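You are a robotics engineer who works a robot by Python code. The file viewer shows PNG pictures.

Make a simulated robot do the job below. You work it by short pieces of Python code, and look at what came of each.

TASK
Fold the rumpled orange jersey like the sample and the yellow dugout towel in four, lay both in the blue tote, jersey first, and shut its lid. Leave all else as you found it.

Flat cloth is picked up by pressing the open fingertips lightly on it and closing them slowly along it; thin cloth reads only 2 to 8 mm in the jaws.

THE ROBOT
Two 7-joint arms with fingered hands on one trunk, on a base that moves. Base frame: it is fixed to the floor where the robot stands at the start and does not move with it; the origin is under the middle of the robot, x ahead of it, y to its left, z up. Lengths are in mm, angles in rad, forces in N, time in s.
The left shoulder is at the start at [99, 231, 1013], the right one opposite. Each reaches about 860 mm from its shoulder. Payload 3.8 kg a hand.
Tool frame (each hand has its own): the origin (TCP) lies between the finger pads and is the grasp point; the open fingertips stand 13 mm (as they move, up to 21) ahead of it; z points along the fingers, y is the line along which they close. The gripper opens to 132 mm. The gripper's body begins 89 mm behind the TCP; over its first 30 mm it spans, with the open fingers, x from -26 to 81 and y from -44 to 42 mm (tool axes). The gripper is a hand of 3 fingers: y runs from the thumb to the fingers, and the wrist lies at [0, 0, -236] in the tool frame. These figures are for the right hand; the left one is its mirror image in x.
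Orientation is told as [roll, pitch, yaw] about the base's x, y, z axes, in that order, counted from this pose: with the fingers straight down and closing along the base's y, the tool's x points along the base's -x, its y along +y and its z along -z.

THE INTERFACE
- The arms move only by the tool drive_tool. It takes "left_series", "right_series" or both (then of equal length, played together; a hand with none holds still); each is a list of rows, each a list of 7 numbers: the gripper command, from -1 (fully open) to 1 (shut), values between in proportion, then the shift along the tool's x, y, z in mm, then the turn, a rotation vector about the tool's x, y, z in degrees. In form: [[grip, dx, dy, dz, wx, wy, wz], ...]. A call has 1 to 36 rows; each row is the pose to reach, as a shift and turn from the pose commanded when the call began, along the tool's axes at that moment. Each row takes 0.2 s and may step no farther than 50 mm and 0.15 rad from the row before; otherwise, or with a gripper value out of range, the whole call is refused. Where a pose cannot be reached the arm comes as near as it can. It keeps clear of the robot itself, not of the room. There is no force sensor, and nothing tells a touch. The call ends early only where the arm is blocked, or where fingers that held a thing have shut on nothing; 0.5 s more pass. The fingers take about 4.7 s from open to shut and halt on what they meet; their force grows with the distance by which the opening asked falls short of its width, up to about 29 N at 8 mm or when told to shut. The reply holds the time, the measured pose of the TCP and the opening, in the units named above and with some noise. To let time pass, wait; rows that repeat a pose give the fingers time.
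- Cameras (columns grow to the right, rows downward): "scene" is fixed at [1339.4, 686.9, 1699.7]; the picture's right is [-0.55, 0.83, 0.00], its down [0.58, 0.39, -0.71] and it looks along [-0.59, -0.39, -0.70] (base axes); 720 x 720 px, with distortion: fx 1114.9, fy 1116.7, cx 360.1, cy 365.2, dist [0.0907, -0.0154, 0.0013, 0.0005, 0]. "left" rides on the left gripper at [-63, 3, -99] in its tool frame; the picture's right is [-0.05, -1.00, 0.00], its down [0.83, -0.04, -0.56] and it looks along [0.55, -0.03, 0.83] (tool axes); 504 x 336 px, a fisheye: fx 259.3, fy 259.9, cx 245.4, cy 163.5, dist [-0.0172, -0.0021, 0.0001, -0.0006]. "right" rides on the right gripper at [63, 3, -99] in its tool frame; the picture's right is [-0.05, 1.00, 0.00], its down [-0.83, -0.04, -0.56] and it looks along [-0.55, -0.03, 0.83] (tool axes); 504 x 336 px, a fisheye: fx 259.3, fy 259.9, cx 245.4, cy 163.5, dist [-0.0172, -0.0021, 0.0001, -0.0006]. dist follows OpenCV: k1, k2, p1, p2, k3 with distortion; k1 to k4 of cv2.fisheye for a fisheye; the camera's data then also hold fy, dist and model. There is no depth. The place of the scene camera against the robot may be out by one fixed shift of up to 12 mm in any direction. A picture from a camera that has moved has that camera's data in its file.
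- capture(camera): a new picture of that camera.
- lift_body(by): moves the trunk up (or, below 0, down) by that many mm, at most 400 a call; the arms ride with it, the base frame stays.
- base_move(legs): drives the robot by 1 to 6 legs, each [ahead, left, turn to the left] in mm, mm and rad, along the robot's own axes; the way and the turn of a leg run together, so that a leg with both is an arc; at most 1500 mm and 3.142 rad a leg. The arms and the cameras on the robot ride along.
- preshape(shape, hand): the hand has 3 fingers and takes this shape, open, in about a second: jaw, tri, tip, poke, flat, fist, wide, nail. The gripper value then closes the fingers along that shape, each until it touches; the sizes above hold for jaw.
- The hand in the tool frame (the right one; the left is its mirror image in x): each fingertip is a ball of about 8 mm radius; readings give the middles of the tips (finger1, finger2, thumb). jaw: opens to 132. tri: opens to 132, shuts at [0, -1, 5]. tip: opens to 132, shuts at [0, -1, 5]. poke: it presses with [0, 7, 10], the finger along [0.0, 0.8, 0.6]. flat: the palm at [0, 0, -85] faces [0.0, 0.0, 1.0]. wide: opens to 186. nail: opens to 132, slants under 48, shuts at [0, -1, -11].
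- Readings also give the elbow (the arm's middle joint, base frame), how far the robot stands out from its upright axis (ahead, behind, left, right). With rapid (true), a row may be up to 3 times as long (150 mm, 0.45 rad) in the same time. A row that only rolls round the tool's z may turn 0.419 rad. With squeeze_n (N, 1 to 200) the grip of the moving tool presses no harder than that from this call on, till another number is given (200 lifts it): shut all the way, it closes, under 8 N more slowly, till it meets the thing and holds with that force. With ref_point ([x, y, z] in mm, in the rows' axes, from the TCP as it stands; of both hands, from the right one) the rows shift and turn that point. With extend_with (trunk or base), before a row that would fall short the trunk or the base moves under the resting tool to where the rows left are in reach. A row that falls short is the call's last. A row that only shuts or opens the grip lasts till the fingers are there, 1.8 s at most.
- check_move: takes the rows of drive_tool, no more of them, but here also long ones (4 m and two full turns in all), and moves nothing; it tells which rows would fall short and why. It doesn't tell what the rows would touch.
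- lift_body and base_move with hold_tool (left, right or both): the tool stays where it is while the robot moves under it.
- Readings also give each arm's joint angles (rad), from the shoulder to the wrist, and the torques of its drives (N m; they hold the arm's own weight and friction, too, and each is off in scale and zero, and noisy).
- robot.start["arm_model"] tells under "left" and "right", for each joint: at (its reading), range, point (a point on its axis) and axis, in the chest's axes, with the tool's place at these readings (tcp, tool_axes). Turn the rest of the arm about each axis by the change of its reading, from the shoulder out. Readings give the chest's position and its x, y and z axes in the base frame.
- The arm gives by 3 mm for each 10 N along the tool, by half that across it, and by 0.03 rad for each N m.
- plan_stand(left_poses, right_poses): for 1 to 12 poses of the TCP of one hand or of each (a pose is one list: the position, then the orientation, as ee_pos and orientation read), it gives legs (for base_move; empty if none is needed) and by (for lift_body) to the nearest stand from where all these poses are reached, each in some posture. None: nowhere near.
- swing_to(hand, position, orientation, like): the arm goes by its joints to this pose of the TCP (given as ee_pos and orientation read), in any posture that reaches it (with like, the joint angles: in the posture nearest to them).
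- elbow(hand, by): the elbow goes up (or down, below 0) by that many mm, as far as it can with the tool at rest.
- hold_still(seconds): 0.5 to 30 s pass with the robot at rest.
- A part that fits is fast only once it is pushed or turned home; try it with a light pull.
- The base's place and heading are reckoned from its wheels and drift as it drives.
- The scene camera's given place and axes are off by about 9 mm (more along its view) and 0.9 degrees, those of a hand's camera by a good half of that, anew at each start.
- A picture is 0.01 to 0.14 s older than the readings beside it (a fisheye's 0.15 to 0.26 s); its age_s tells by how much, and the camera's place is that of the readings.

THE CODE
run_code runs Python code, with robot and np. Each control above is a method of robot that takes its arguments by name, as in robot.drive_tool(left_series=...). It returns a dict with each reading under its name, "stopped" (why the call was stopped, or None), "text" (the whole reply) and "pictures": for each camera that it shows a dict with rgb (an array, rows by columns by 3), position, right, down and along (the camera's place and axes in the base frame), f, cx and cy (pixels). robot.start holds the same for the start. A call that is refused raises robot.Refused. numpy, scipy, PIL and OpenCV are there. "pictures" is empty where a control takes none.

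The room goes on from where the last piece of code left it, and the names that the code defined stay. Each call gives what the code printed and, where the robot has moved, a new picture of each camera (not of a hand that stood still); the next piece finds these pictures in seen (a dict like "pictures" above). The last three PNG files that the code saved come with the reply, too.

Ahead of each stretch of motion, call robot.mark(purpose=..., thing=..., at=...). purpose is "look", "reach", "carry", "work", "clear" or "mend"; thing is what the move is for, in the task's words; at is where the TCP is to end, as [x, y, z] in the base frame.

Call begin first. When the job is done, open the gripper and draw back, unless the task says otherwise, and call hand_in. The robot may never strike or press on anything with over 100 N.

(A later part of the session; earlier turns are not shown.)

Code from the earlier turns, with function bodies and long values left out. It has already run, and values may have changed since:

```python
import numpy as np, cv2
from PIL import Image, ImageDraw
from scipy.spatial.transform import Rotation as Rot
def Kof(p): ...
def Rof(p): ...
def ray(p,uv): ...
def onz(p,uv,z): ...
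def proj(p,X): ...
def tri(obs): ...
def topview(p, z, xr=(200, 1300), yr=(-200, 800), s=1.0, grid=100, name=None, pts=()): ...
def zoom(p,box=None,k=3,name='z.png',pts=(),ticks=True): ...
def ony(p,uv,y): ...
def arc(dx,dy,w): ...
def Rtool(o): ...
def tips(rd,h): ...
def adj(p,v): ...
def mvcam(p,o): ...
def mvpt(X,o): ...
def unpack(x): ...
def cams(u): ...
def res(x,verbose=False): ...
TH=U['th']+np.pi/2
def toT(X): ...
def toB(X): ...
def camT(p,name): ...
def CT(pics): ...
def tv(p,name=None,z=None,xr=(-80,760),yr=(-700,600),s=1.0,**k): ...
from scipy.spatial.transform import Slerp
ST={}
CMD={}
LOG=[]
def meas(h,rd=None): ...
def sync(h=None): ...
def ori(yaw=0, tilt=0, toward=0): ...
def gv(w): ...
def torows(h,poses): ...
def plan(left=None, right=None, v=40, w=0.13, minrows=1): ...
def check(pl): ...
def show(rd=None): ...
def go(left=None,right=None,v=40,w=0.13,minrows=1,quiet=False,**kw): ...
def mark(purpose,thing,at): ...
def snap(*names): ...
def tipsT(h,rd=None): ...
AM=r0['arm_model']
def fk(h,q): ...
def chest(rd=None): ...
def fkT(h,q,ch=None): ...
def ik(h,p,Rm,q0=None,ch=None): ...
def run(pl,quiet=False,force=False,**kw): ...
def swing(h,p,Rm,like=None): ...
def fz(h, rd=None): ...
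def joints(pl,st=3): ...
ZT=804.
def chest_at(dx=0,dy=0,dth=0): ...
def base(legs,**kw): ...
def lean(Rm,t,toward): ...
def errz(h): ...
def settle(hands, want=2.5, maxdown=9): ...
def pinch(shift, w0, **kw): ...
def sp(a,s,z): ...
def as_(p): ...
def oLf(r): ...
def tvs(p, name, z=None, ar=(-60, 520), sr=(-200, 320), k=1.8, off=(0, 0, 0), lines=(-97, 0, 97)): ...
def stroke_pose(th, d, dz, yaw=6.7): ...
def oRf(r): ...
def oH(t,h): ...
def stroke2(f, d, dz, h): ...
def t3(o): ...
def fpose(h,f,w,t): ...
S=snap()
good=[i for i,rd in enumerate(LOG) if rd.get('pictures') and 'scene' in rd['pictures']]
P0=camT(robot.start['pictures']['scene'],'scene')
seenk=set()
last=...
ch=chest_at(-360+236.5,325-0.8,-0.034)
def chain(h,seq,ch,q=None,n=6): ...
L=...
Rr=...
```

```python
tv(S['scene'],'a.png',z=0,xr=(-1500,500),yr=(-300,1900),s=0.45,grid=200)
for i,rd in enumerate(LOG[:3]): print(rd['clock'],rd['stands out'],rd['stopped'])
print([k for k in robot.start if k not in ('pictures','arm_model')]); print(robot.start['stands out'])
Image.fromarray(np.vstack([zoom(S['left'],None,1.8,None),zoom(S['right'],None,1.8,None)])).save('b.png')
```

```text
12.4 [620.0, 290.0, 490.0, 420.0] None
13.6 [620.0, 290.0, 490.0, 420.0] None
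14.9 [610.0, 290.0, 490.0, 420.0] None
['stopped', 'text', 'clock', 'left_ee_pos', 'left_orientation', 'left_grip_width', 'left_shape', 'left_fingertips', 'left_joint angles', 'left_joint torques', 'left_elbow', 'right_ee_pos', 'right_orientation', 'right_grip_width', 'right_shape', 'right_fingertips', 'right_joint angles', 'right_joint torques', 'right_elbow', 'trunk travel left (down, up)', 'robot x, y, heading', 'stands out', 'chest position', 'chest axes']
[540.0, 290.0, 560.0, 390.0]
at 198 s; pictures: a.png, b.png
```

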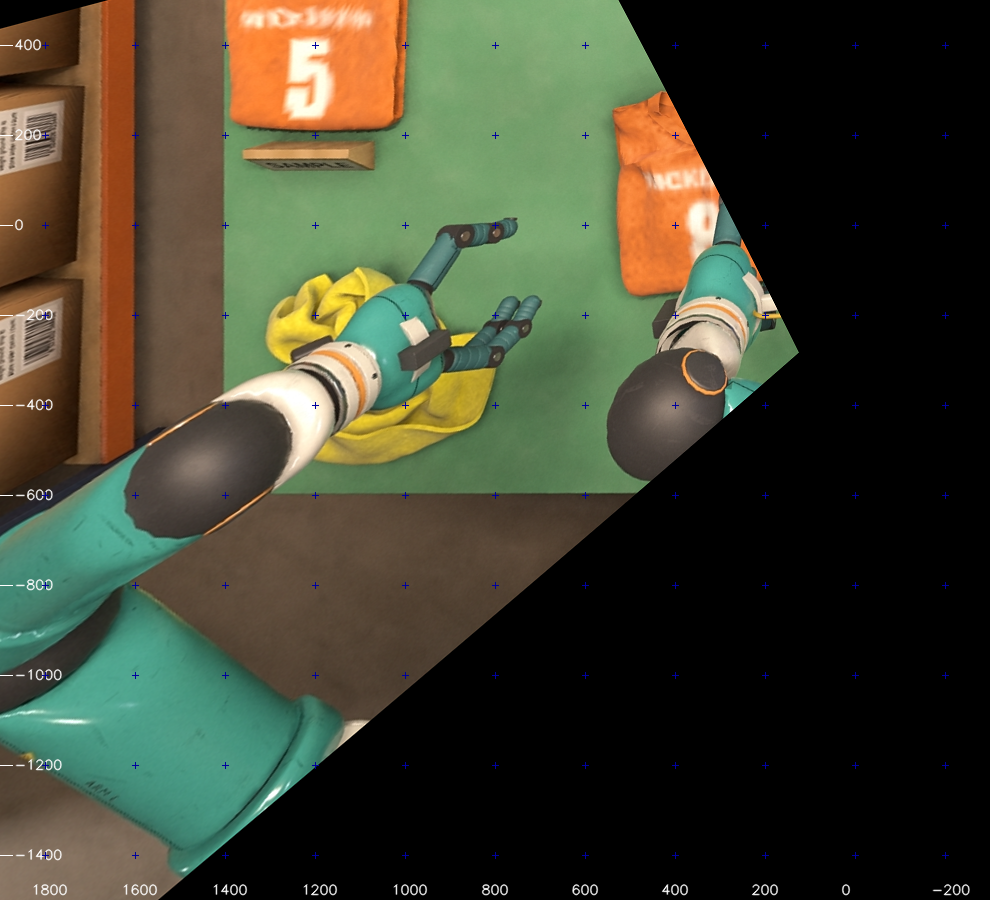

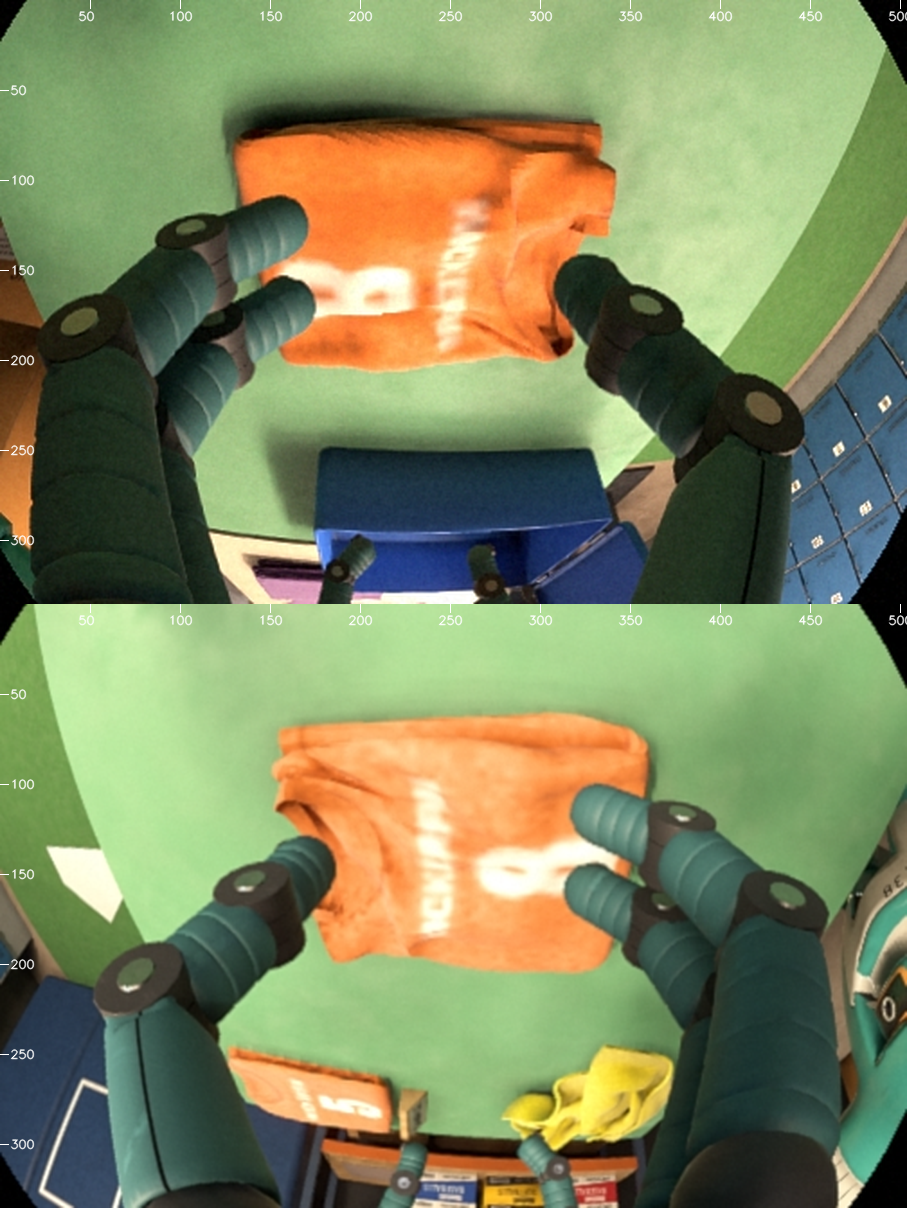

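```python
def drive_to(x,y,hd,**kw):
    b=ST['r']['robot x, y, heading']; p=toT([b[0],b[1],0])[:2]; h0=b[2]-TH
    d=np.array([x,y])-p; c,s=np.cos(h0),np.sin(h0)
    return base([arc(c*d[0]+s*d[1],-s*d[0]+c*d[1],hd-h0)],**kw)
mark('reach','yellow dugout towel',[225,405,975])
drive_to(-360,325,0.0)
S=snap(); SA=S
zoom(S['scene'],(100,200,480,520),2.7,'a.png')
zoom(S['left'],None,2,'b.png')
zoom(S['right'],None,2,'c.png')
```

```text
left at [224. 401. 975.] err [0. 0. 0.] 0.0 w 59.7 q [ 2.44  0.96 -1.33  1.38 -1.25  1.66  1.09] tq [15.96  3.37  7.25 -2.45  0.02 -0.08  0.  ]
right at [243.4 166.4 974.5] err [0. 0. 0.] 0.0 w 59.4 q [ 2.3   1.07 -1.17  1.32  1.81 -1.77 -2.39] tq [11.69  2.6   8.97 -0.69  0.06  0.29  0.07]
t 201.7 stopped None trunk [-292.0, 190.0] base [-359.3  326. ] {}
heading T -0.003
at 202 s; pictures: scene, right, left, a.png, b.png, c.png
```

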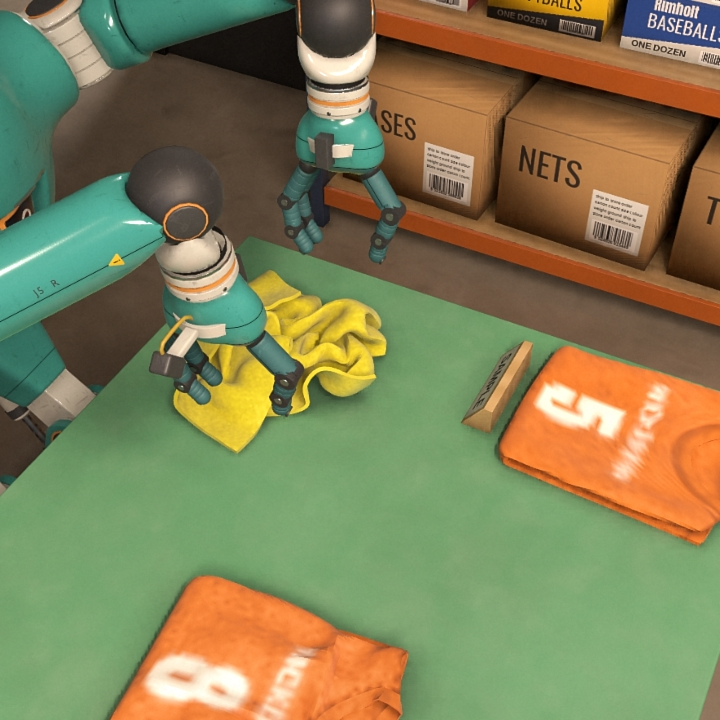

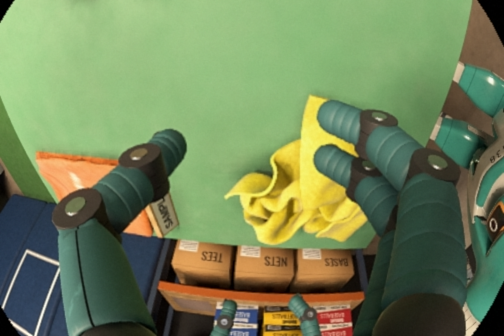

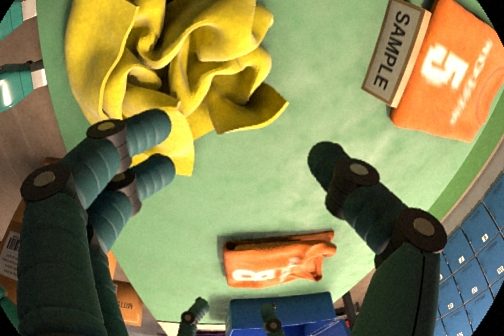

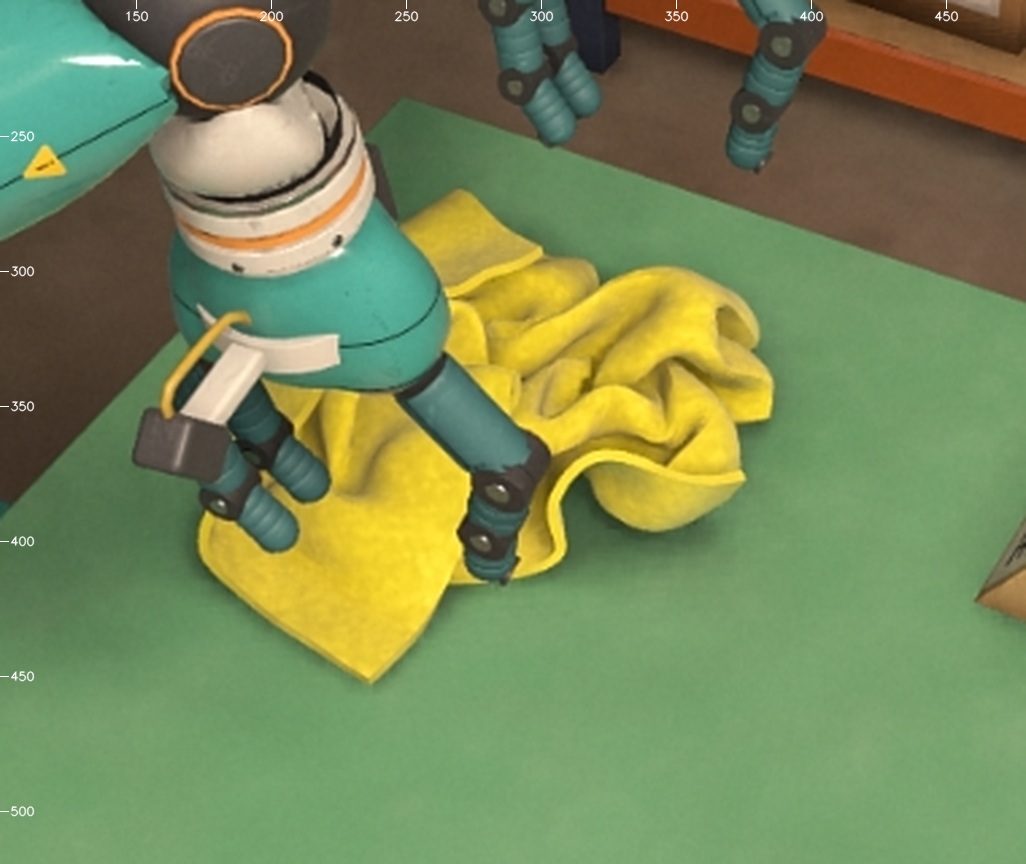

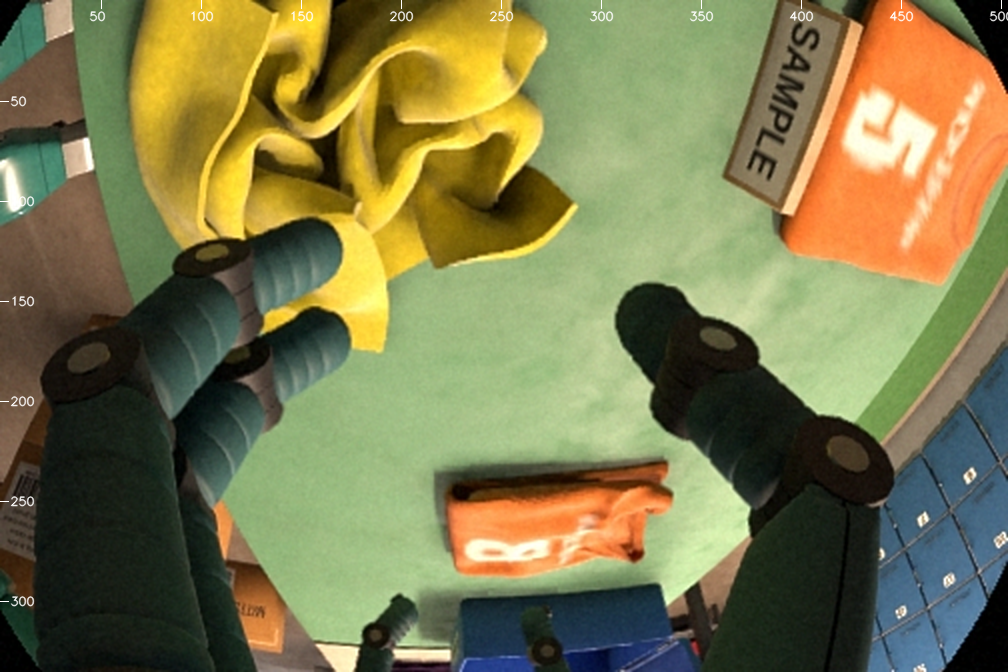

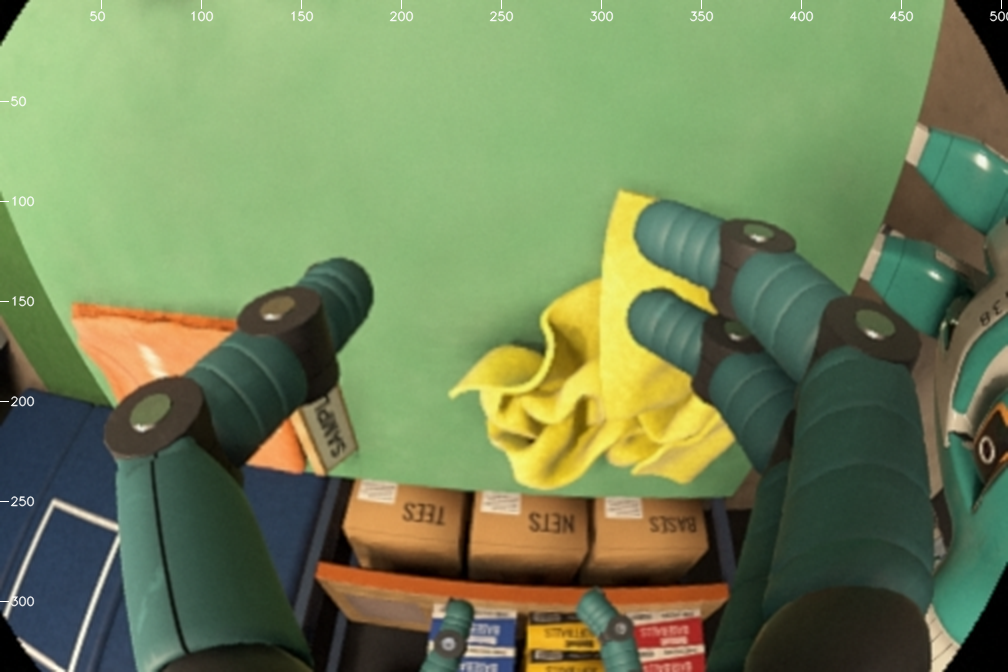

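```python
tp=list(tipsT('left'))+list(tipsT('right'))
zoom(S['scene'],(140,180,420,440),3.6,'a.png',pts=[p-[7,0,0] for p in tp])
A=tv(S['left'],None,z=ZT,xr=(-40,460),yr=(120,600),s=1.1,grid=50)
B=tv(S['right'],None,z=ZT,xr=(-40,460),yr=(120,600),s=1.1,grid=50)
C=tv(S['scene'],None,z=ZT,xr=(-40,460),yr=(120,600),s=1.1,grid=50)
Image.fromarray(np.hstack([A,B,C])).save('b.png')
zoom(S['left'],(50,0,230,190),5,'c.png')
print('T1',onz(S['left'],(191,175),ZT+4),onz(S['right'],(309,94.5),ZT+4),onz(S['scene'],(236.5,451),ZT+4))
print('T3',tri([(S['left'],(138,7)),(S['right'],(316,237))]),tri([(S['left'],(138,7)),(S['scene'],(300,291.5))]))
print('T4',tri([(S['left'],(288,103)),(S['right'],(223.5,197))]),tri([(S['left'],(288,103)),(S['scene'],(375,376))]))
```

```text
T1 [190.6 222.  808. ] [188.1 220.  808. ] [187.5 220.3 808. ]
T3 (array([141. , 441.6, 842.4]), [2.6, 2.6]) (array([142.2, 441.5, 842.9]), [1.7, 1.7])
T4 (array([283.6, 359.7, 841.3]), [1.9, 1.9]) (array([284. , 358.8, 841.5]), [1.7, 1.7])
at 202 s; pictures: a.png, b.png, c.png
```

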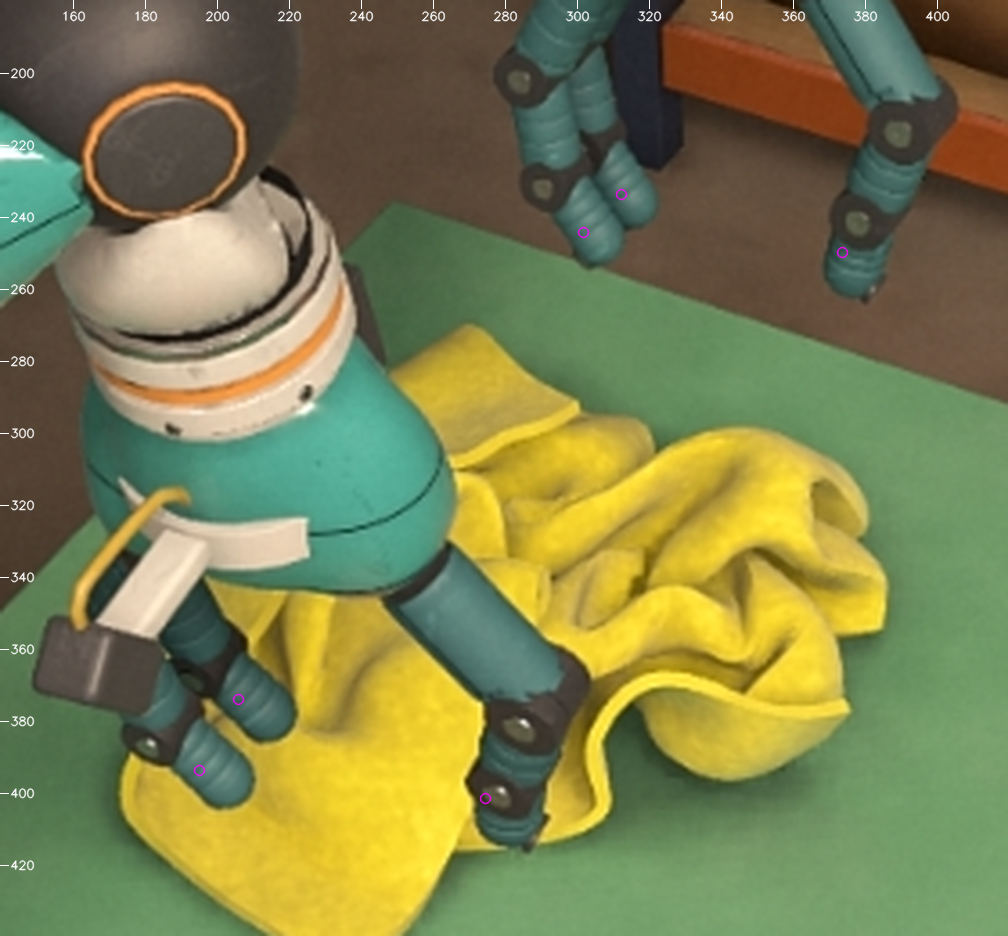

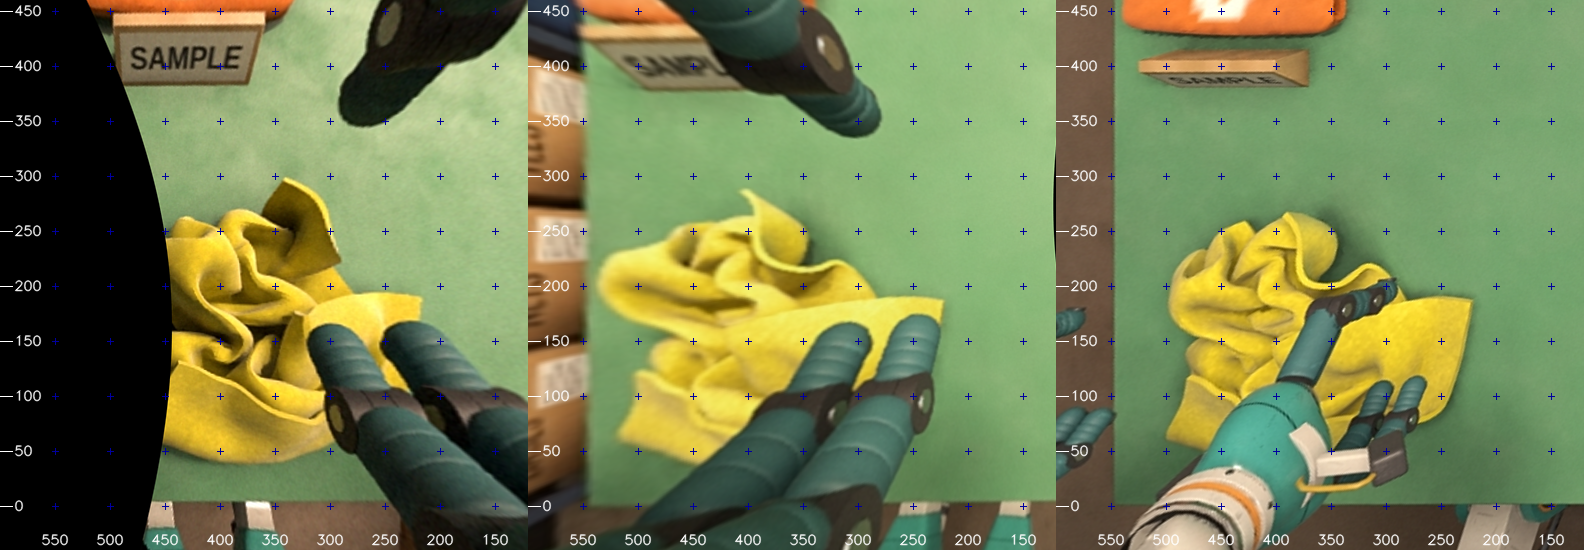

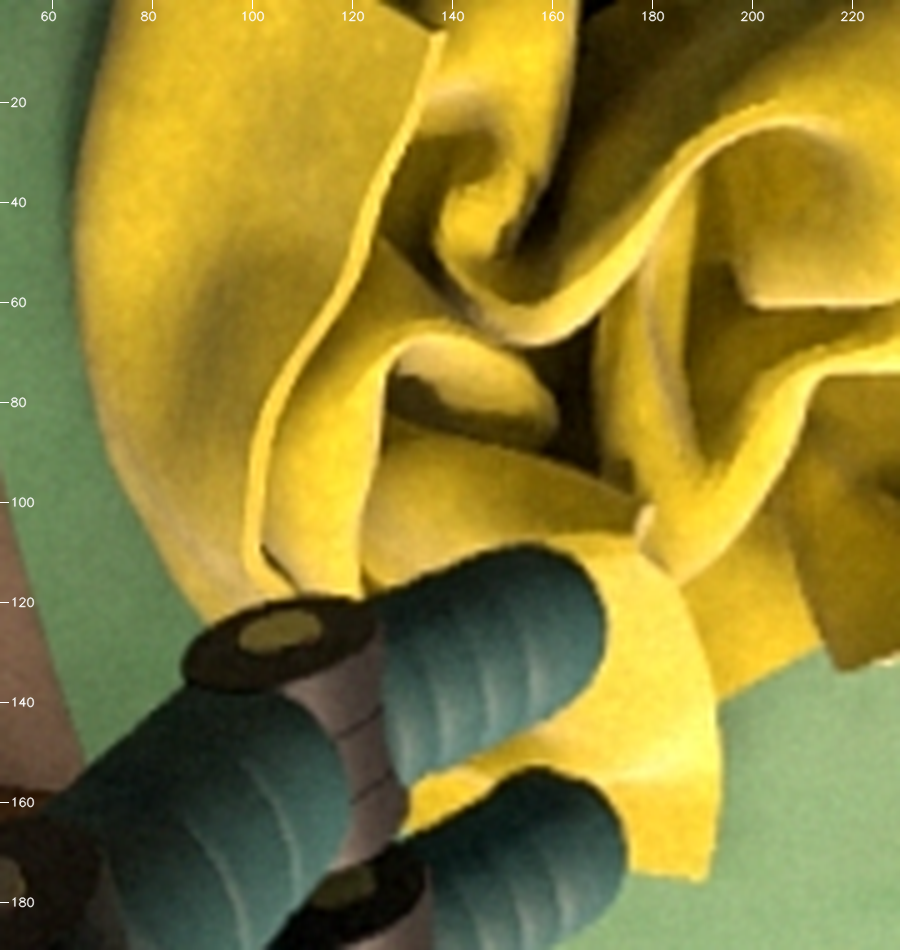

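```python
mark('reach','yellow dugout towel',[118,430,845])
pl=plan(left=[((116,430,915),ori(58),gv(36))],right=[((162,238,888),ori(-3),gv(40))],v=35)
print(len(pl['left']),check(pl)); run(pl)
S=snap(); SB=S
zoom(S['scene'],(140,220,420,480),3.6,'a.png')
zoom(S['left'],None,2,'b.png',pts=[(141,442,842)])
zoom(S['right'],None,2,'c.png',pts=[(189,221,808)])
```

```text
14 every row is in reach
left fingertips at the last pose, as now bent (base frame): [[504.0, 22.0, 910.0], [526.0, 12.0, 910.0], [548.0, 87.0, 911.0]]
right fingertips at the last pose, as now bent (base frame): [[680.0, 104.0, 883.0], [678.0, 128.0, 883.0], [756.0, 121.0, 884.0]]
left at [115.7 430.9 914.8] err [-0.3  0.9 -0.2] 0.005 w 35.6 q [ 2.34  1.1  -1.28  1.85 -1.22  1.7   0.75] tq [14.41  3.3   7.09 -2.43  0.14  0.02  0.05]
right at [161.5 238.8 888. ] err [-0.5  0.8 -0. ] 0.005 w 38.9 q [ 2.31  0.99 -1.34  1.67  1.84 -1.66 -0.31] tq [11.74  2.84  9.45 -1.25 -0.07  0.13  0.05]
t 204.8 stopped None trunk [-292.0, 190.0] base [-359.4  326.3] {"left joints allow a turn about the tool's z of": [3.84, -2.269], "right joints allow a turn about the tool's z of": [3.665, -2.618]}
at 205 s; pictures: scene, right, left, a.png, b.png, c.png
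```

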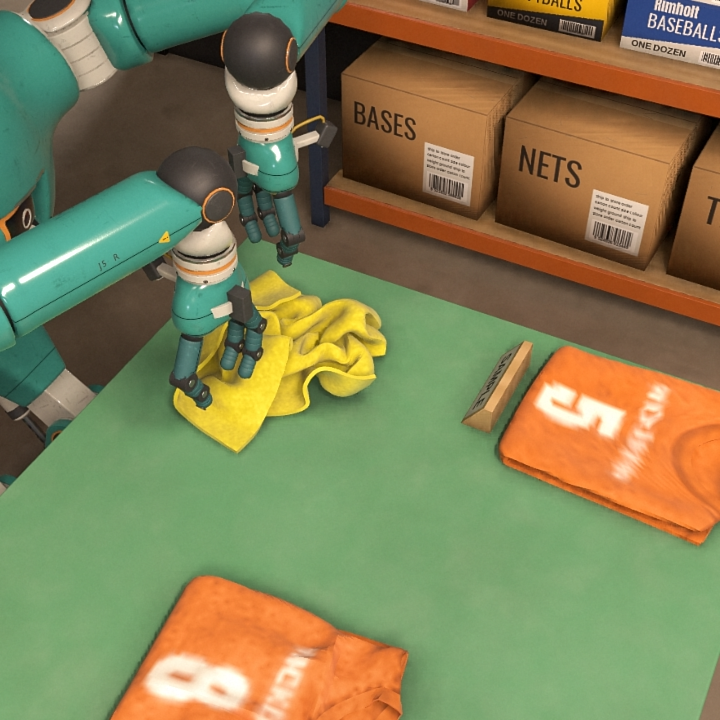

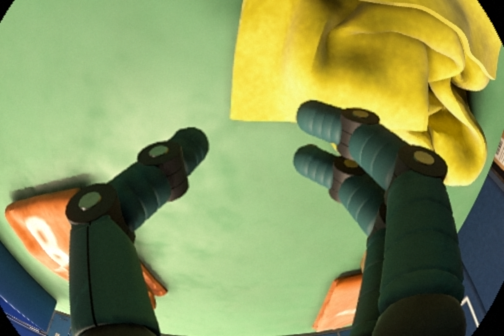

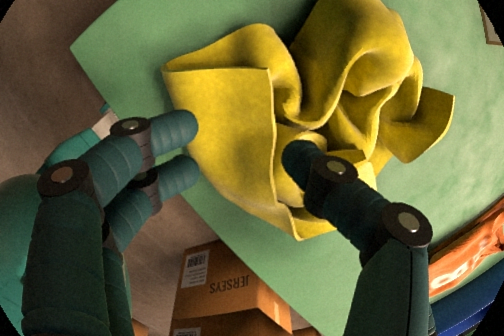

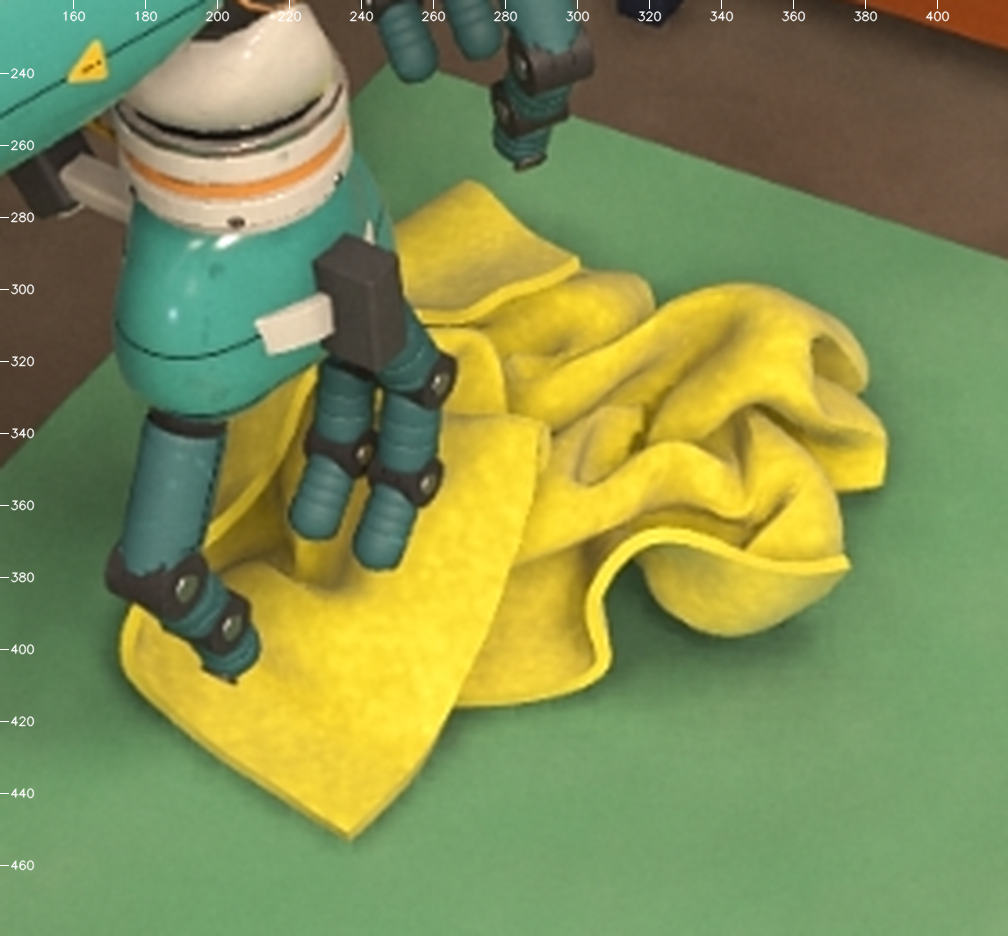

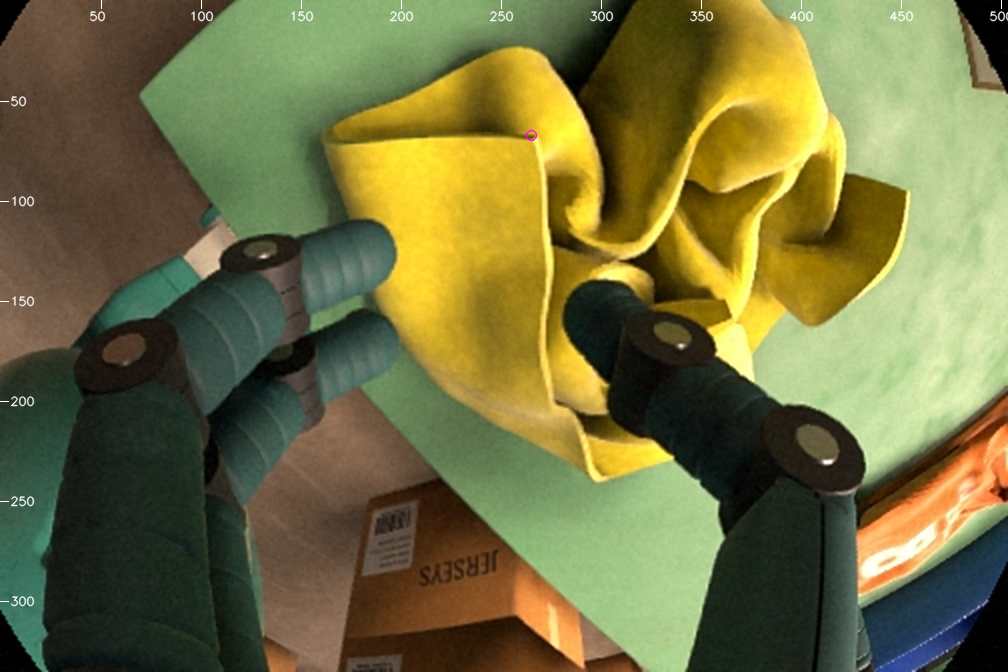

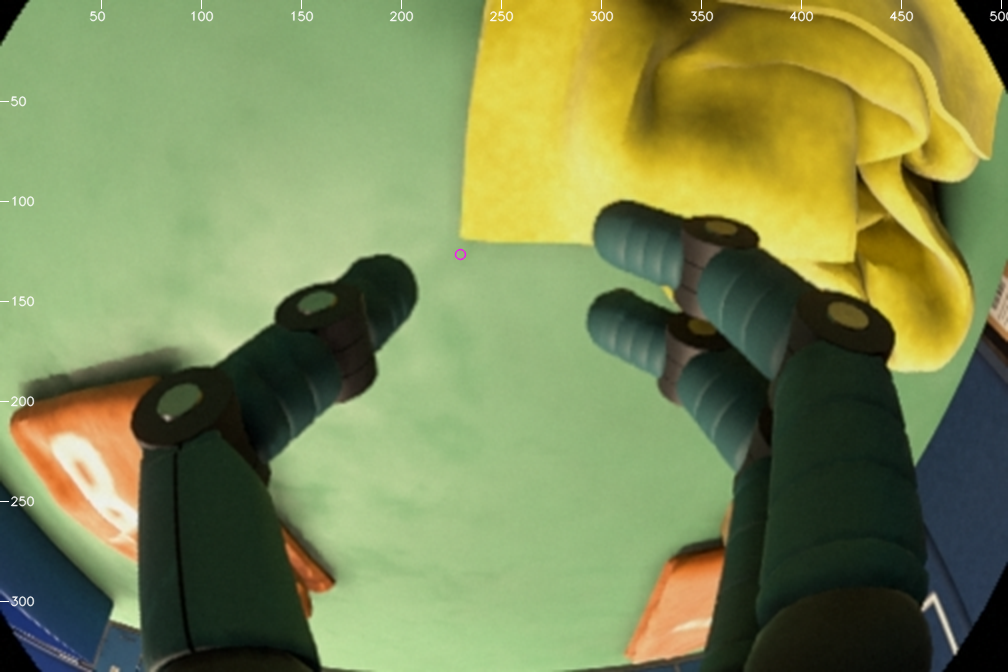

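```python
print('T3',tri([(SB['left'],(269,69)),(SA['left'],(138,7))]),tri([(SB['left'],(269,69)),(SB['scene'],(300,291.5))]),tri([(SB['left'],(269,69)),(SB['right'],(494,78))]))
print('T1',onz(SB['right'],(229.5,119),ZT+4),onz(SB['right'],(240,20),ZT+4),onz(SB['right'],(295,121),ZT+5))
# hook of the lower fold, and other marks
print('hook',tri([(SB['left'],(284,108)),(SA['left'],(139,46))]))
print('ridge',tri([(SB['left'],(313,127)),(SA['left'],(154,68))]))
print('fold corner',tri([(SB['left'],(162,68)),(SB['scene'],(269,270))]))
print('lowfold tip',tri([(SB['left'],(262,23)),(SB['scene'],(316,296))]))
# stereo of the two left pictures as plane sweeps
ims=[]
for z in (822,832,842):
    a=tv(SB['left'],None,z=z,xr=(60,200),yr=(350,490),s=3,grid=0).astype(float).mean(2)
    b=tv(SA['left'],None,z=z,xr=(60,200),yr=(350,490),s=3,grid=0).astype(float).mean(2)
    ims.append(np.dstack([a,b*a.mean()/b[b>5].mean(),b*a.mean()/b[b>5].mean()]).clip(0,255).astype(np.uint8))
Image.fromarray(np.hstack(ims)).save('a.png')
tv(SB['left'],'b.png',z=840,xr=(40,220),yr=(330,510),s=5,grid=20)
zoom(SB['left'],(220,10,360,170),6,'c.png')
```

```text
T3 (array([143.1, 440.9, 841.8]), [1.0, 1.0]) (array([142.1, 440.2, 844.6]), [0.8, 0.8]) (array([142.1, 440.1, 842.2]), [0.7, 0.7])
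T1 [182.4 221.7 808. ] [111.1 238.5 808. ] [188.9 270.5 809. ]
hook (array([138.3, 401. , 821.2]), [0.7, 0.7])
ridge (array([153.2, 378.2, 824.6]), [0.5, 0.5])
fold corner (array([ 75.9, 475.9, 826.2]), [0.1, 0.1])
lowfold tip (array([150.9, 466.1, 821.4]), [2.9, 2.9])
at 205 s; pictures: a.png, b.png, c.png
```

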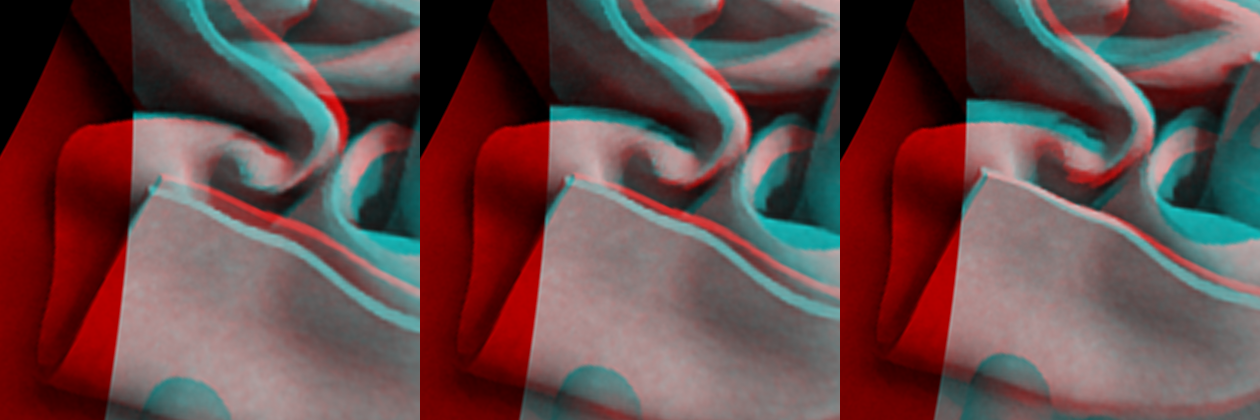

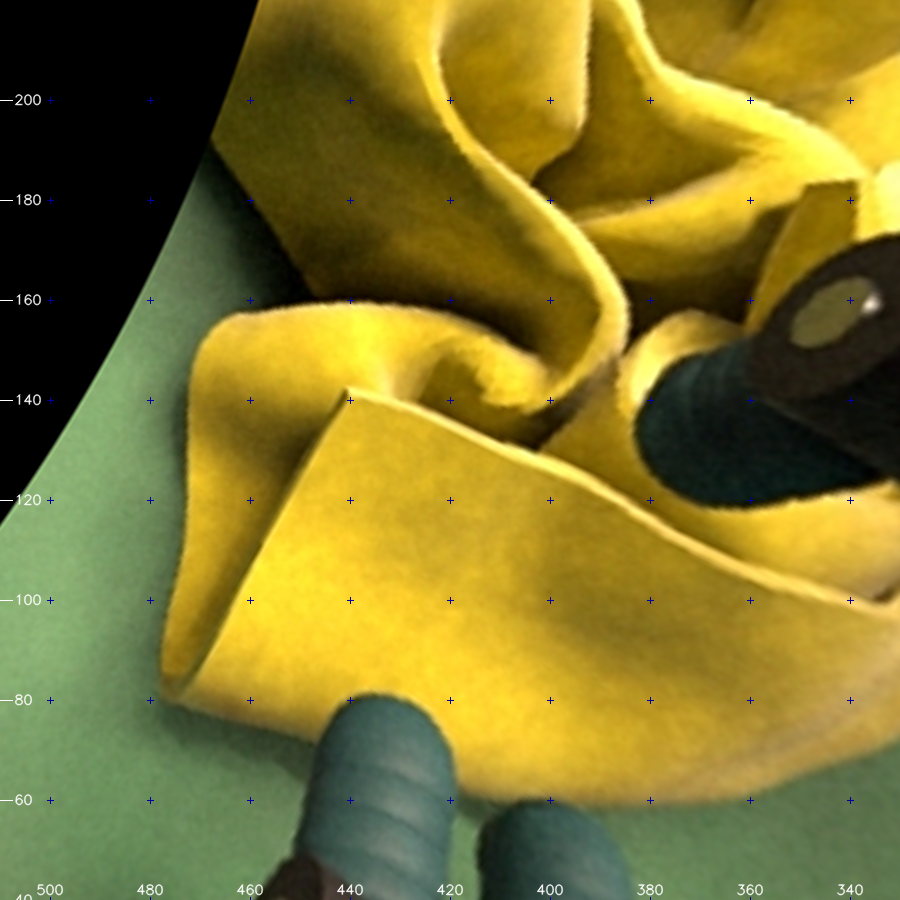

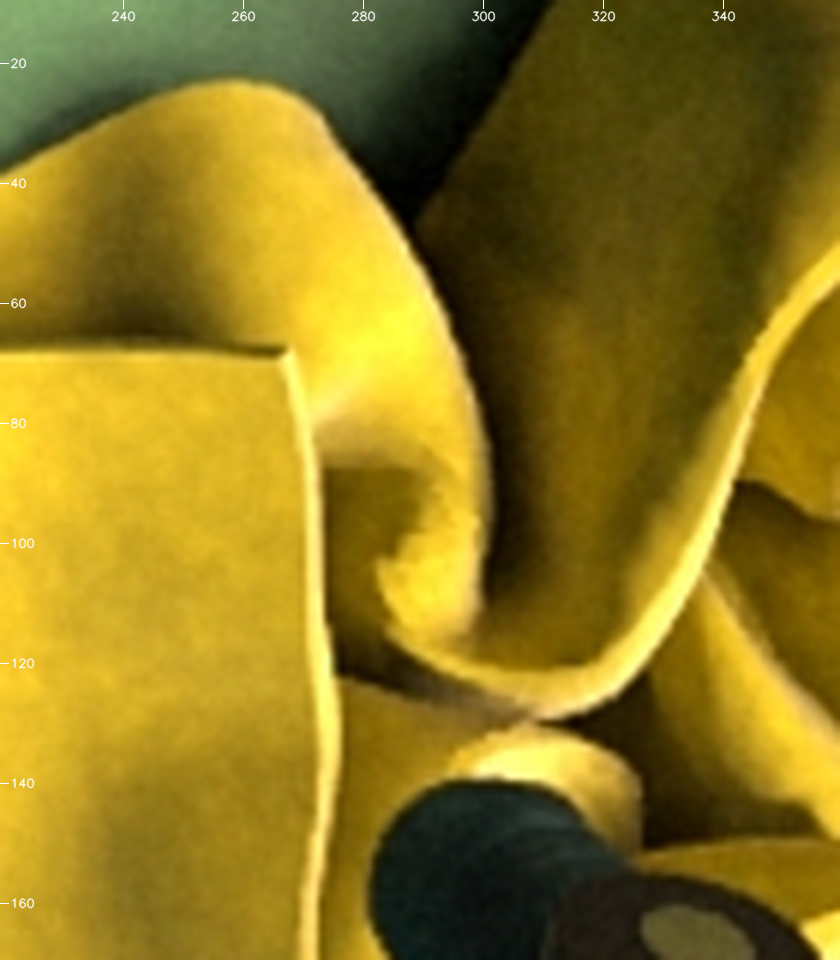

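```python
def az(a): return np.array([np.cos(np.radians(a)),np.sin(np.radians(a)),0])
RL=lean(ori(71),16,161); E=np.array([136,420,0.]); th=E+12*az(341)+[0,0,833]
pL=th-RL@np.array([0,-23,4.3])
RR=lean(ori(-8),5,82); E=np.array([157,226.5,0.]); th=E-13*az(82)+[0,0,811.5]
pR=th-RR@np.array([0,-24,4.3])
print(pL,pR)
mark('reach','yellow dugout towel',pL)
go(left=[(pL+[1,0,30],RL,gv(30)),(pL,RL)],right=[(pR+[0,0,25],RR,gv(32)),(pR,RR)],v=[20,10])
print(errz('right'))
S=snap()
zoom(S['scene'],(140,220,420,480),3.6,'a.png')
zoom(S['left'],None,2,'b.png')
zoom(S['right'],None,2,'c.png')
```

```text
[127.6 422.9 843.5] [158.5 236.9 817.9]
left at [127.4 423.5 843.6] err [-0.1  0.6  0.1] 0.004 w 29.7 q [ 2.27  0.93 -1.44  1.59 -1.14  1.74  0.84] tq [15.84  4.29  7.19 -1.65  0.22  0.14  0.1 ]
right at [158.2 237.8 818.8] err [-0.2  0.9  0.9] 0.002 w 32.3 q [ 2.19  1.05 -1.38  1.79  1.77 -1.47 -0.21] tq [10.74  3.29  8.74 -0.31  0.04  0.04  0.09]
t 206.5 stopped None trunk [-292.0, 190.0] base [-359.4  326.3] {"left joints allow a turn about the tool's z of": [3.84, -2.269], "right joints allow a turn about the tool's z of": [3.316, -2.793]}
0.9246249722614266
at 207 s; pictures: scene, right, left, a.png, b.png, c.png
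```

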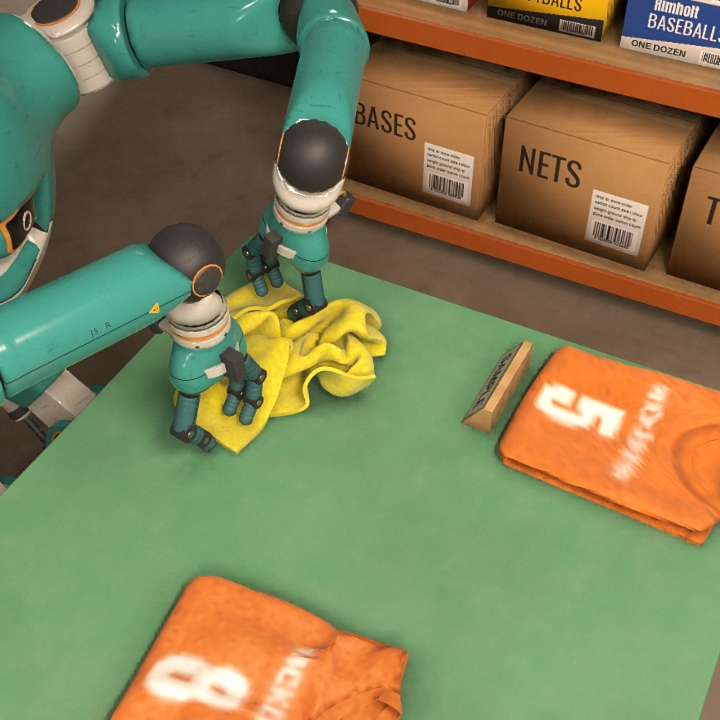

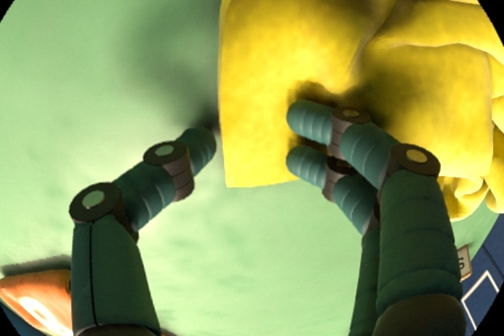

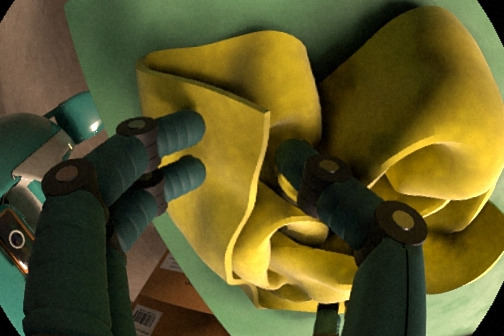

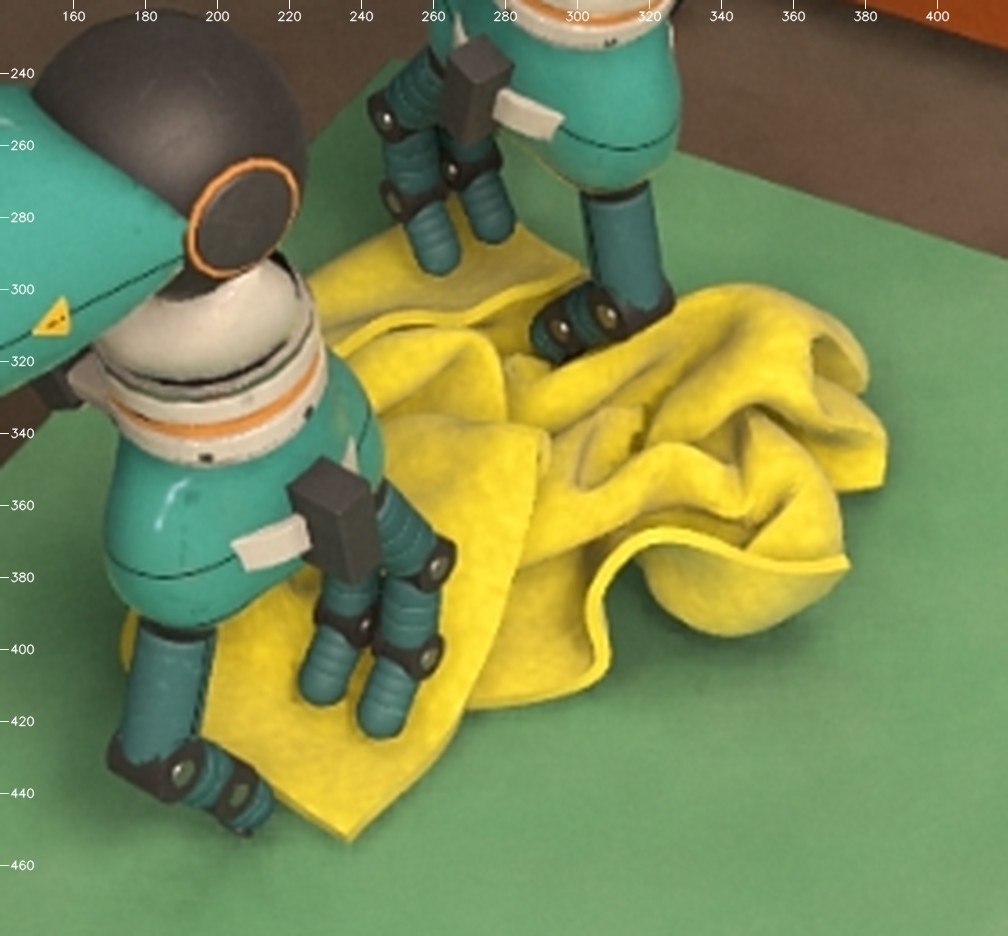

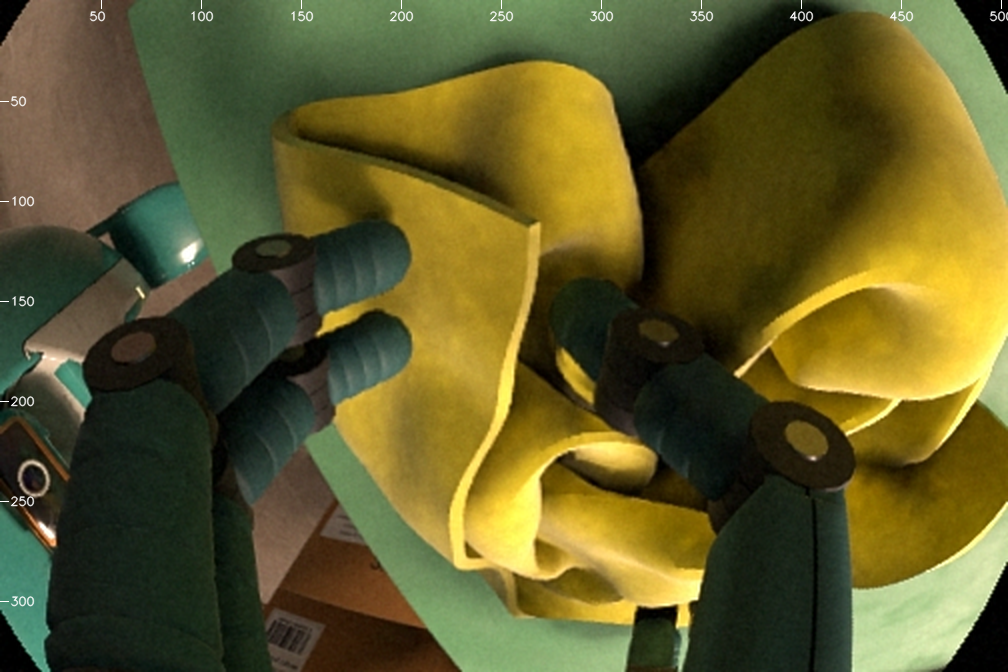

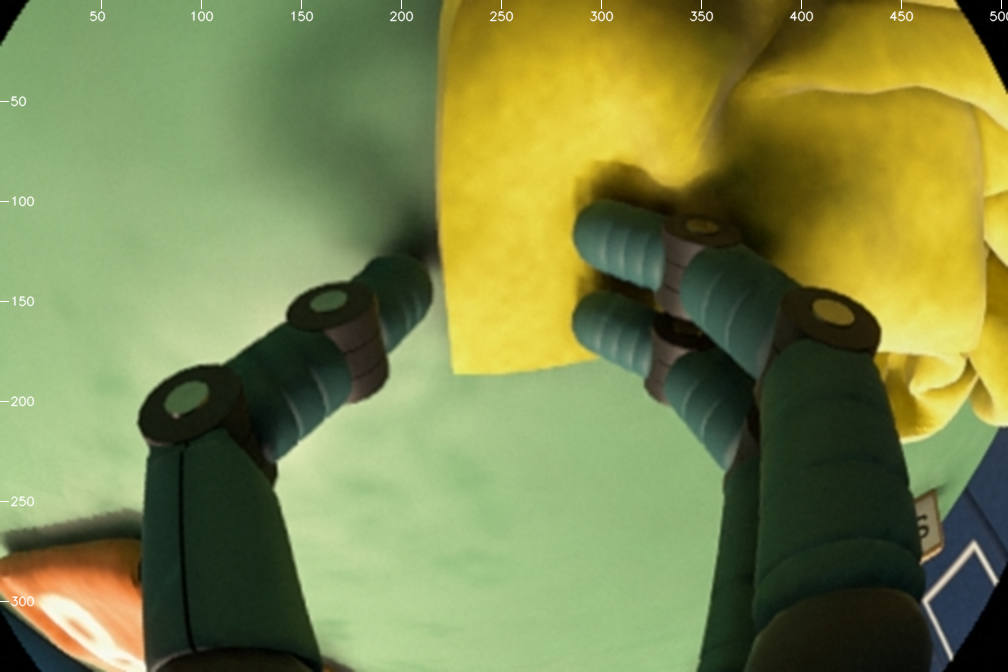

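```python
mark('reach','yellow dugout towel',CMD['left'][0]+RL[:,1]*11)
go(right=[(CMD['right'][0]-[0,0,1.5],)],quiet=True); print(errz('right'))
pinch({'left':RL[:,1]*11-[0,0,1],'right':az(82)*13},32)
S=snap()
zoom(S['scene'],(140,220,420,480),3.6,'a.png')
zoom(S['left'],None,2,'b.png')
zoom(S['right'],None,2,'c.png')
```

```text
2.224624972261495
left at [117.4 427.2 845.9] err [-0.2  0.9  0.4] 0.004 w 0.0 q [ 2.27  0.95 -1.44  1.64 -1.13  1.73  0.87] tq [15.74  3.39  6.95 -1.57  0.28  0.16  0.06]
right at [160.1 250.6 819. ] err [-0.1  0.8  2.6] 0.004 w 0.0 q [ 2.19  1.01 -1.39  1.77  1.76 -1.46 -0.19] tq [ 9.64  2.59  7.55 -0.78  0.03 -0.13  0.08]
t 209.8 stopped None trunk [-292.0, 190.0] base [-359.4  326.3] {"left joints allow a turn about the tool's z of": [3.84, -2.269], "right joints allow a turn about the tool's z of": [3.665, -2.793]}
left [[-12.5, 7.2, 6.5], [11.4, 7.7, 5.3], [0.1, -5.3, 5.4]]
right [[12.2, 5.9, 4.9], [-12.2, 4.5, 4.8], [-0.1, -11.7, 3.4]]
at 210 s; pictures: scene, right, left, a.png, b.png, c.png
```

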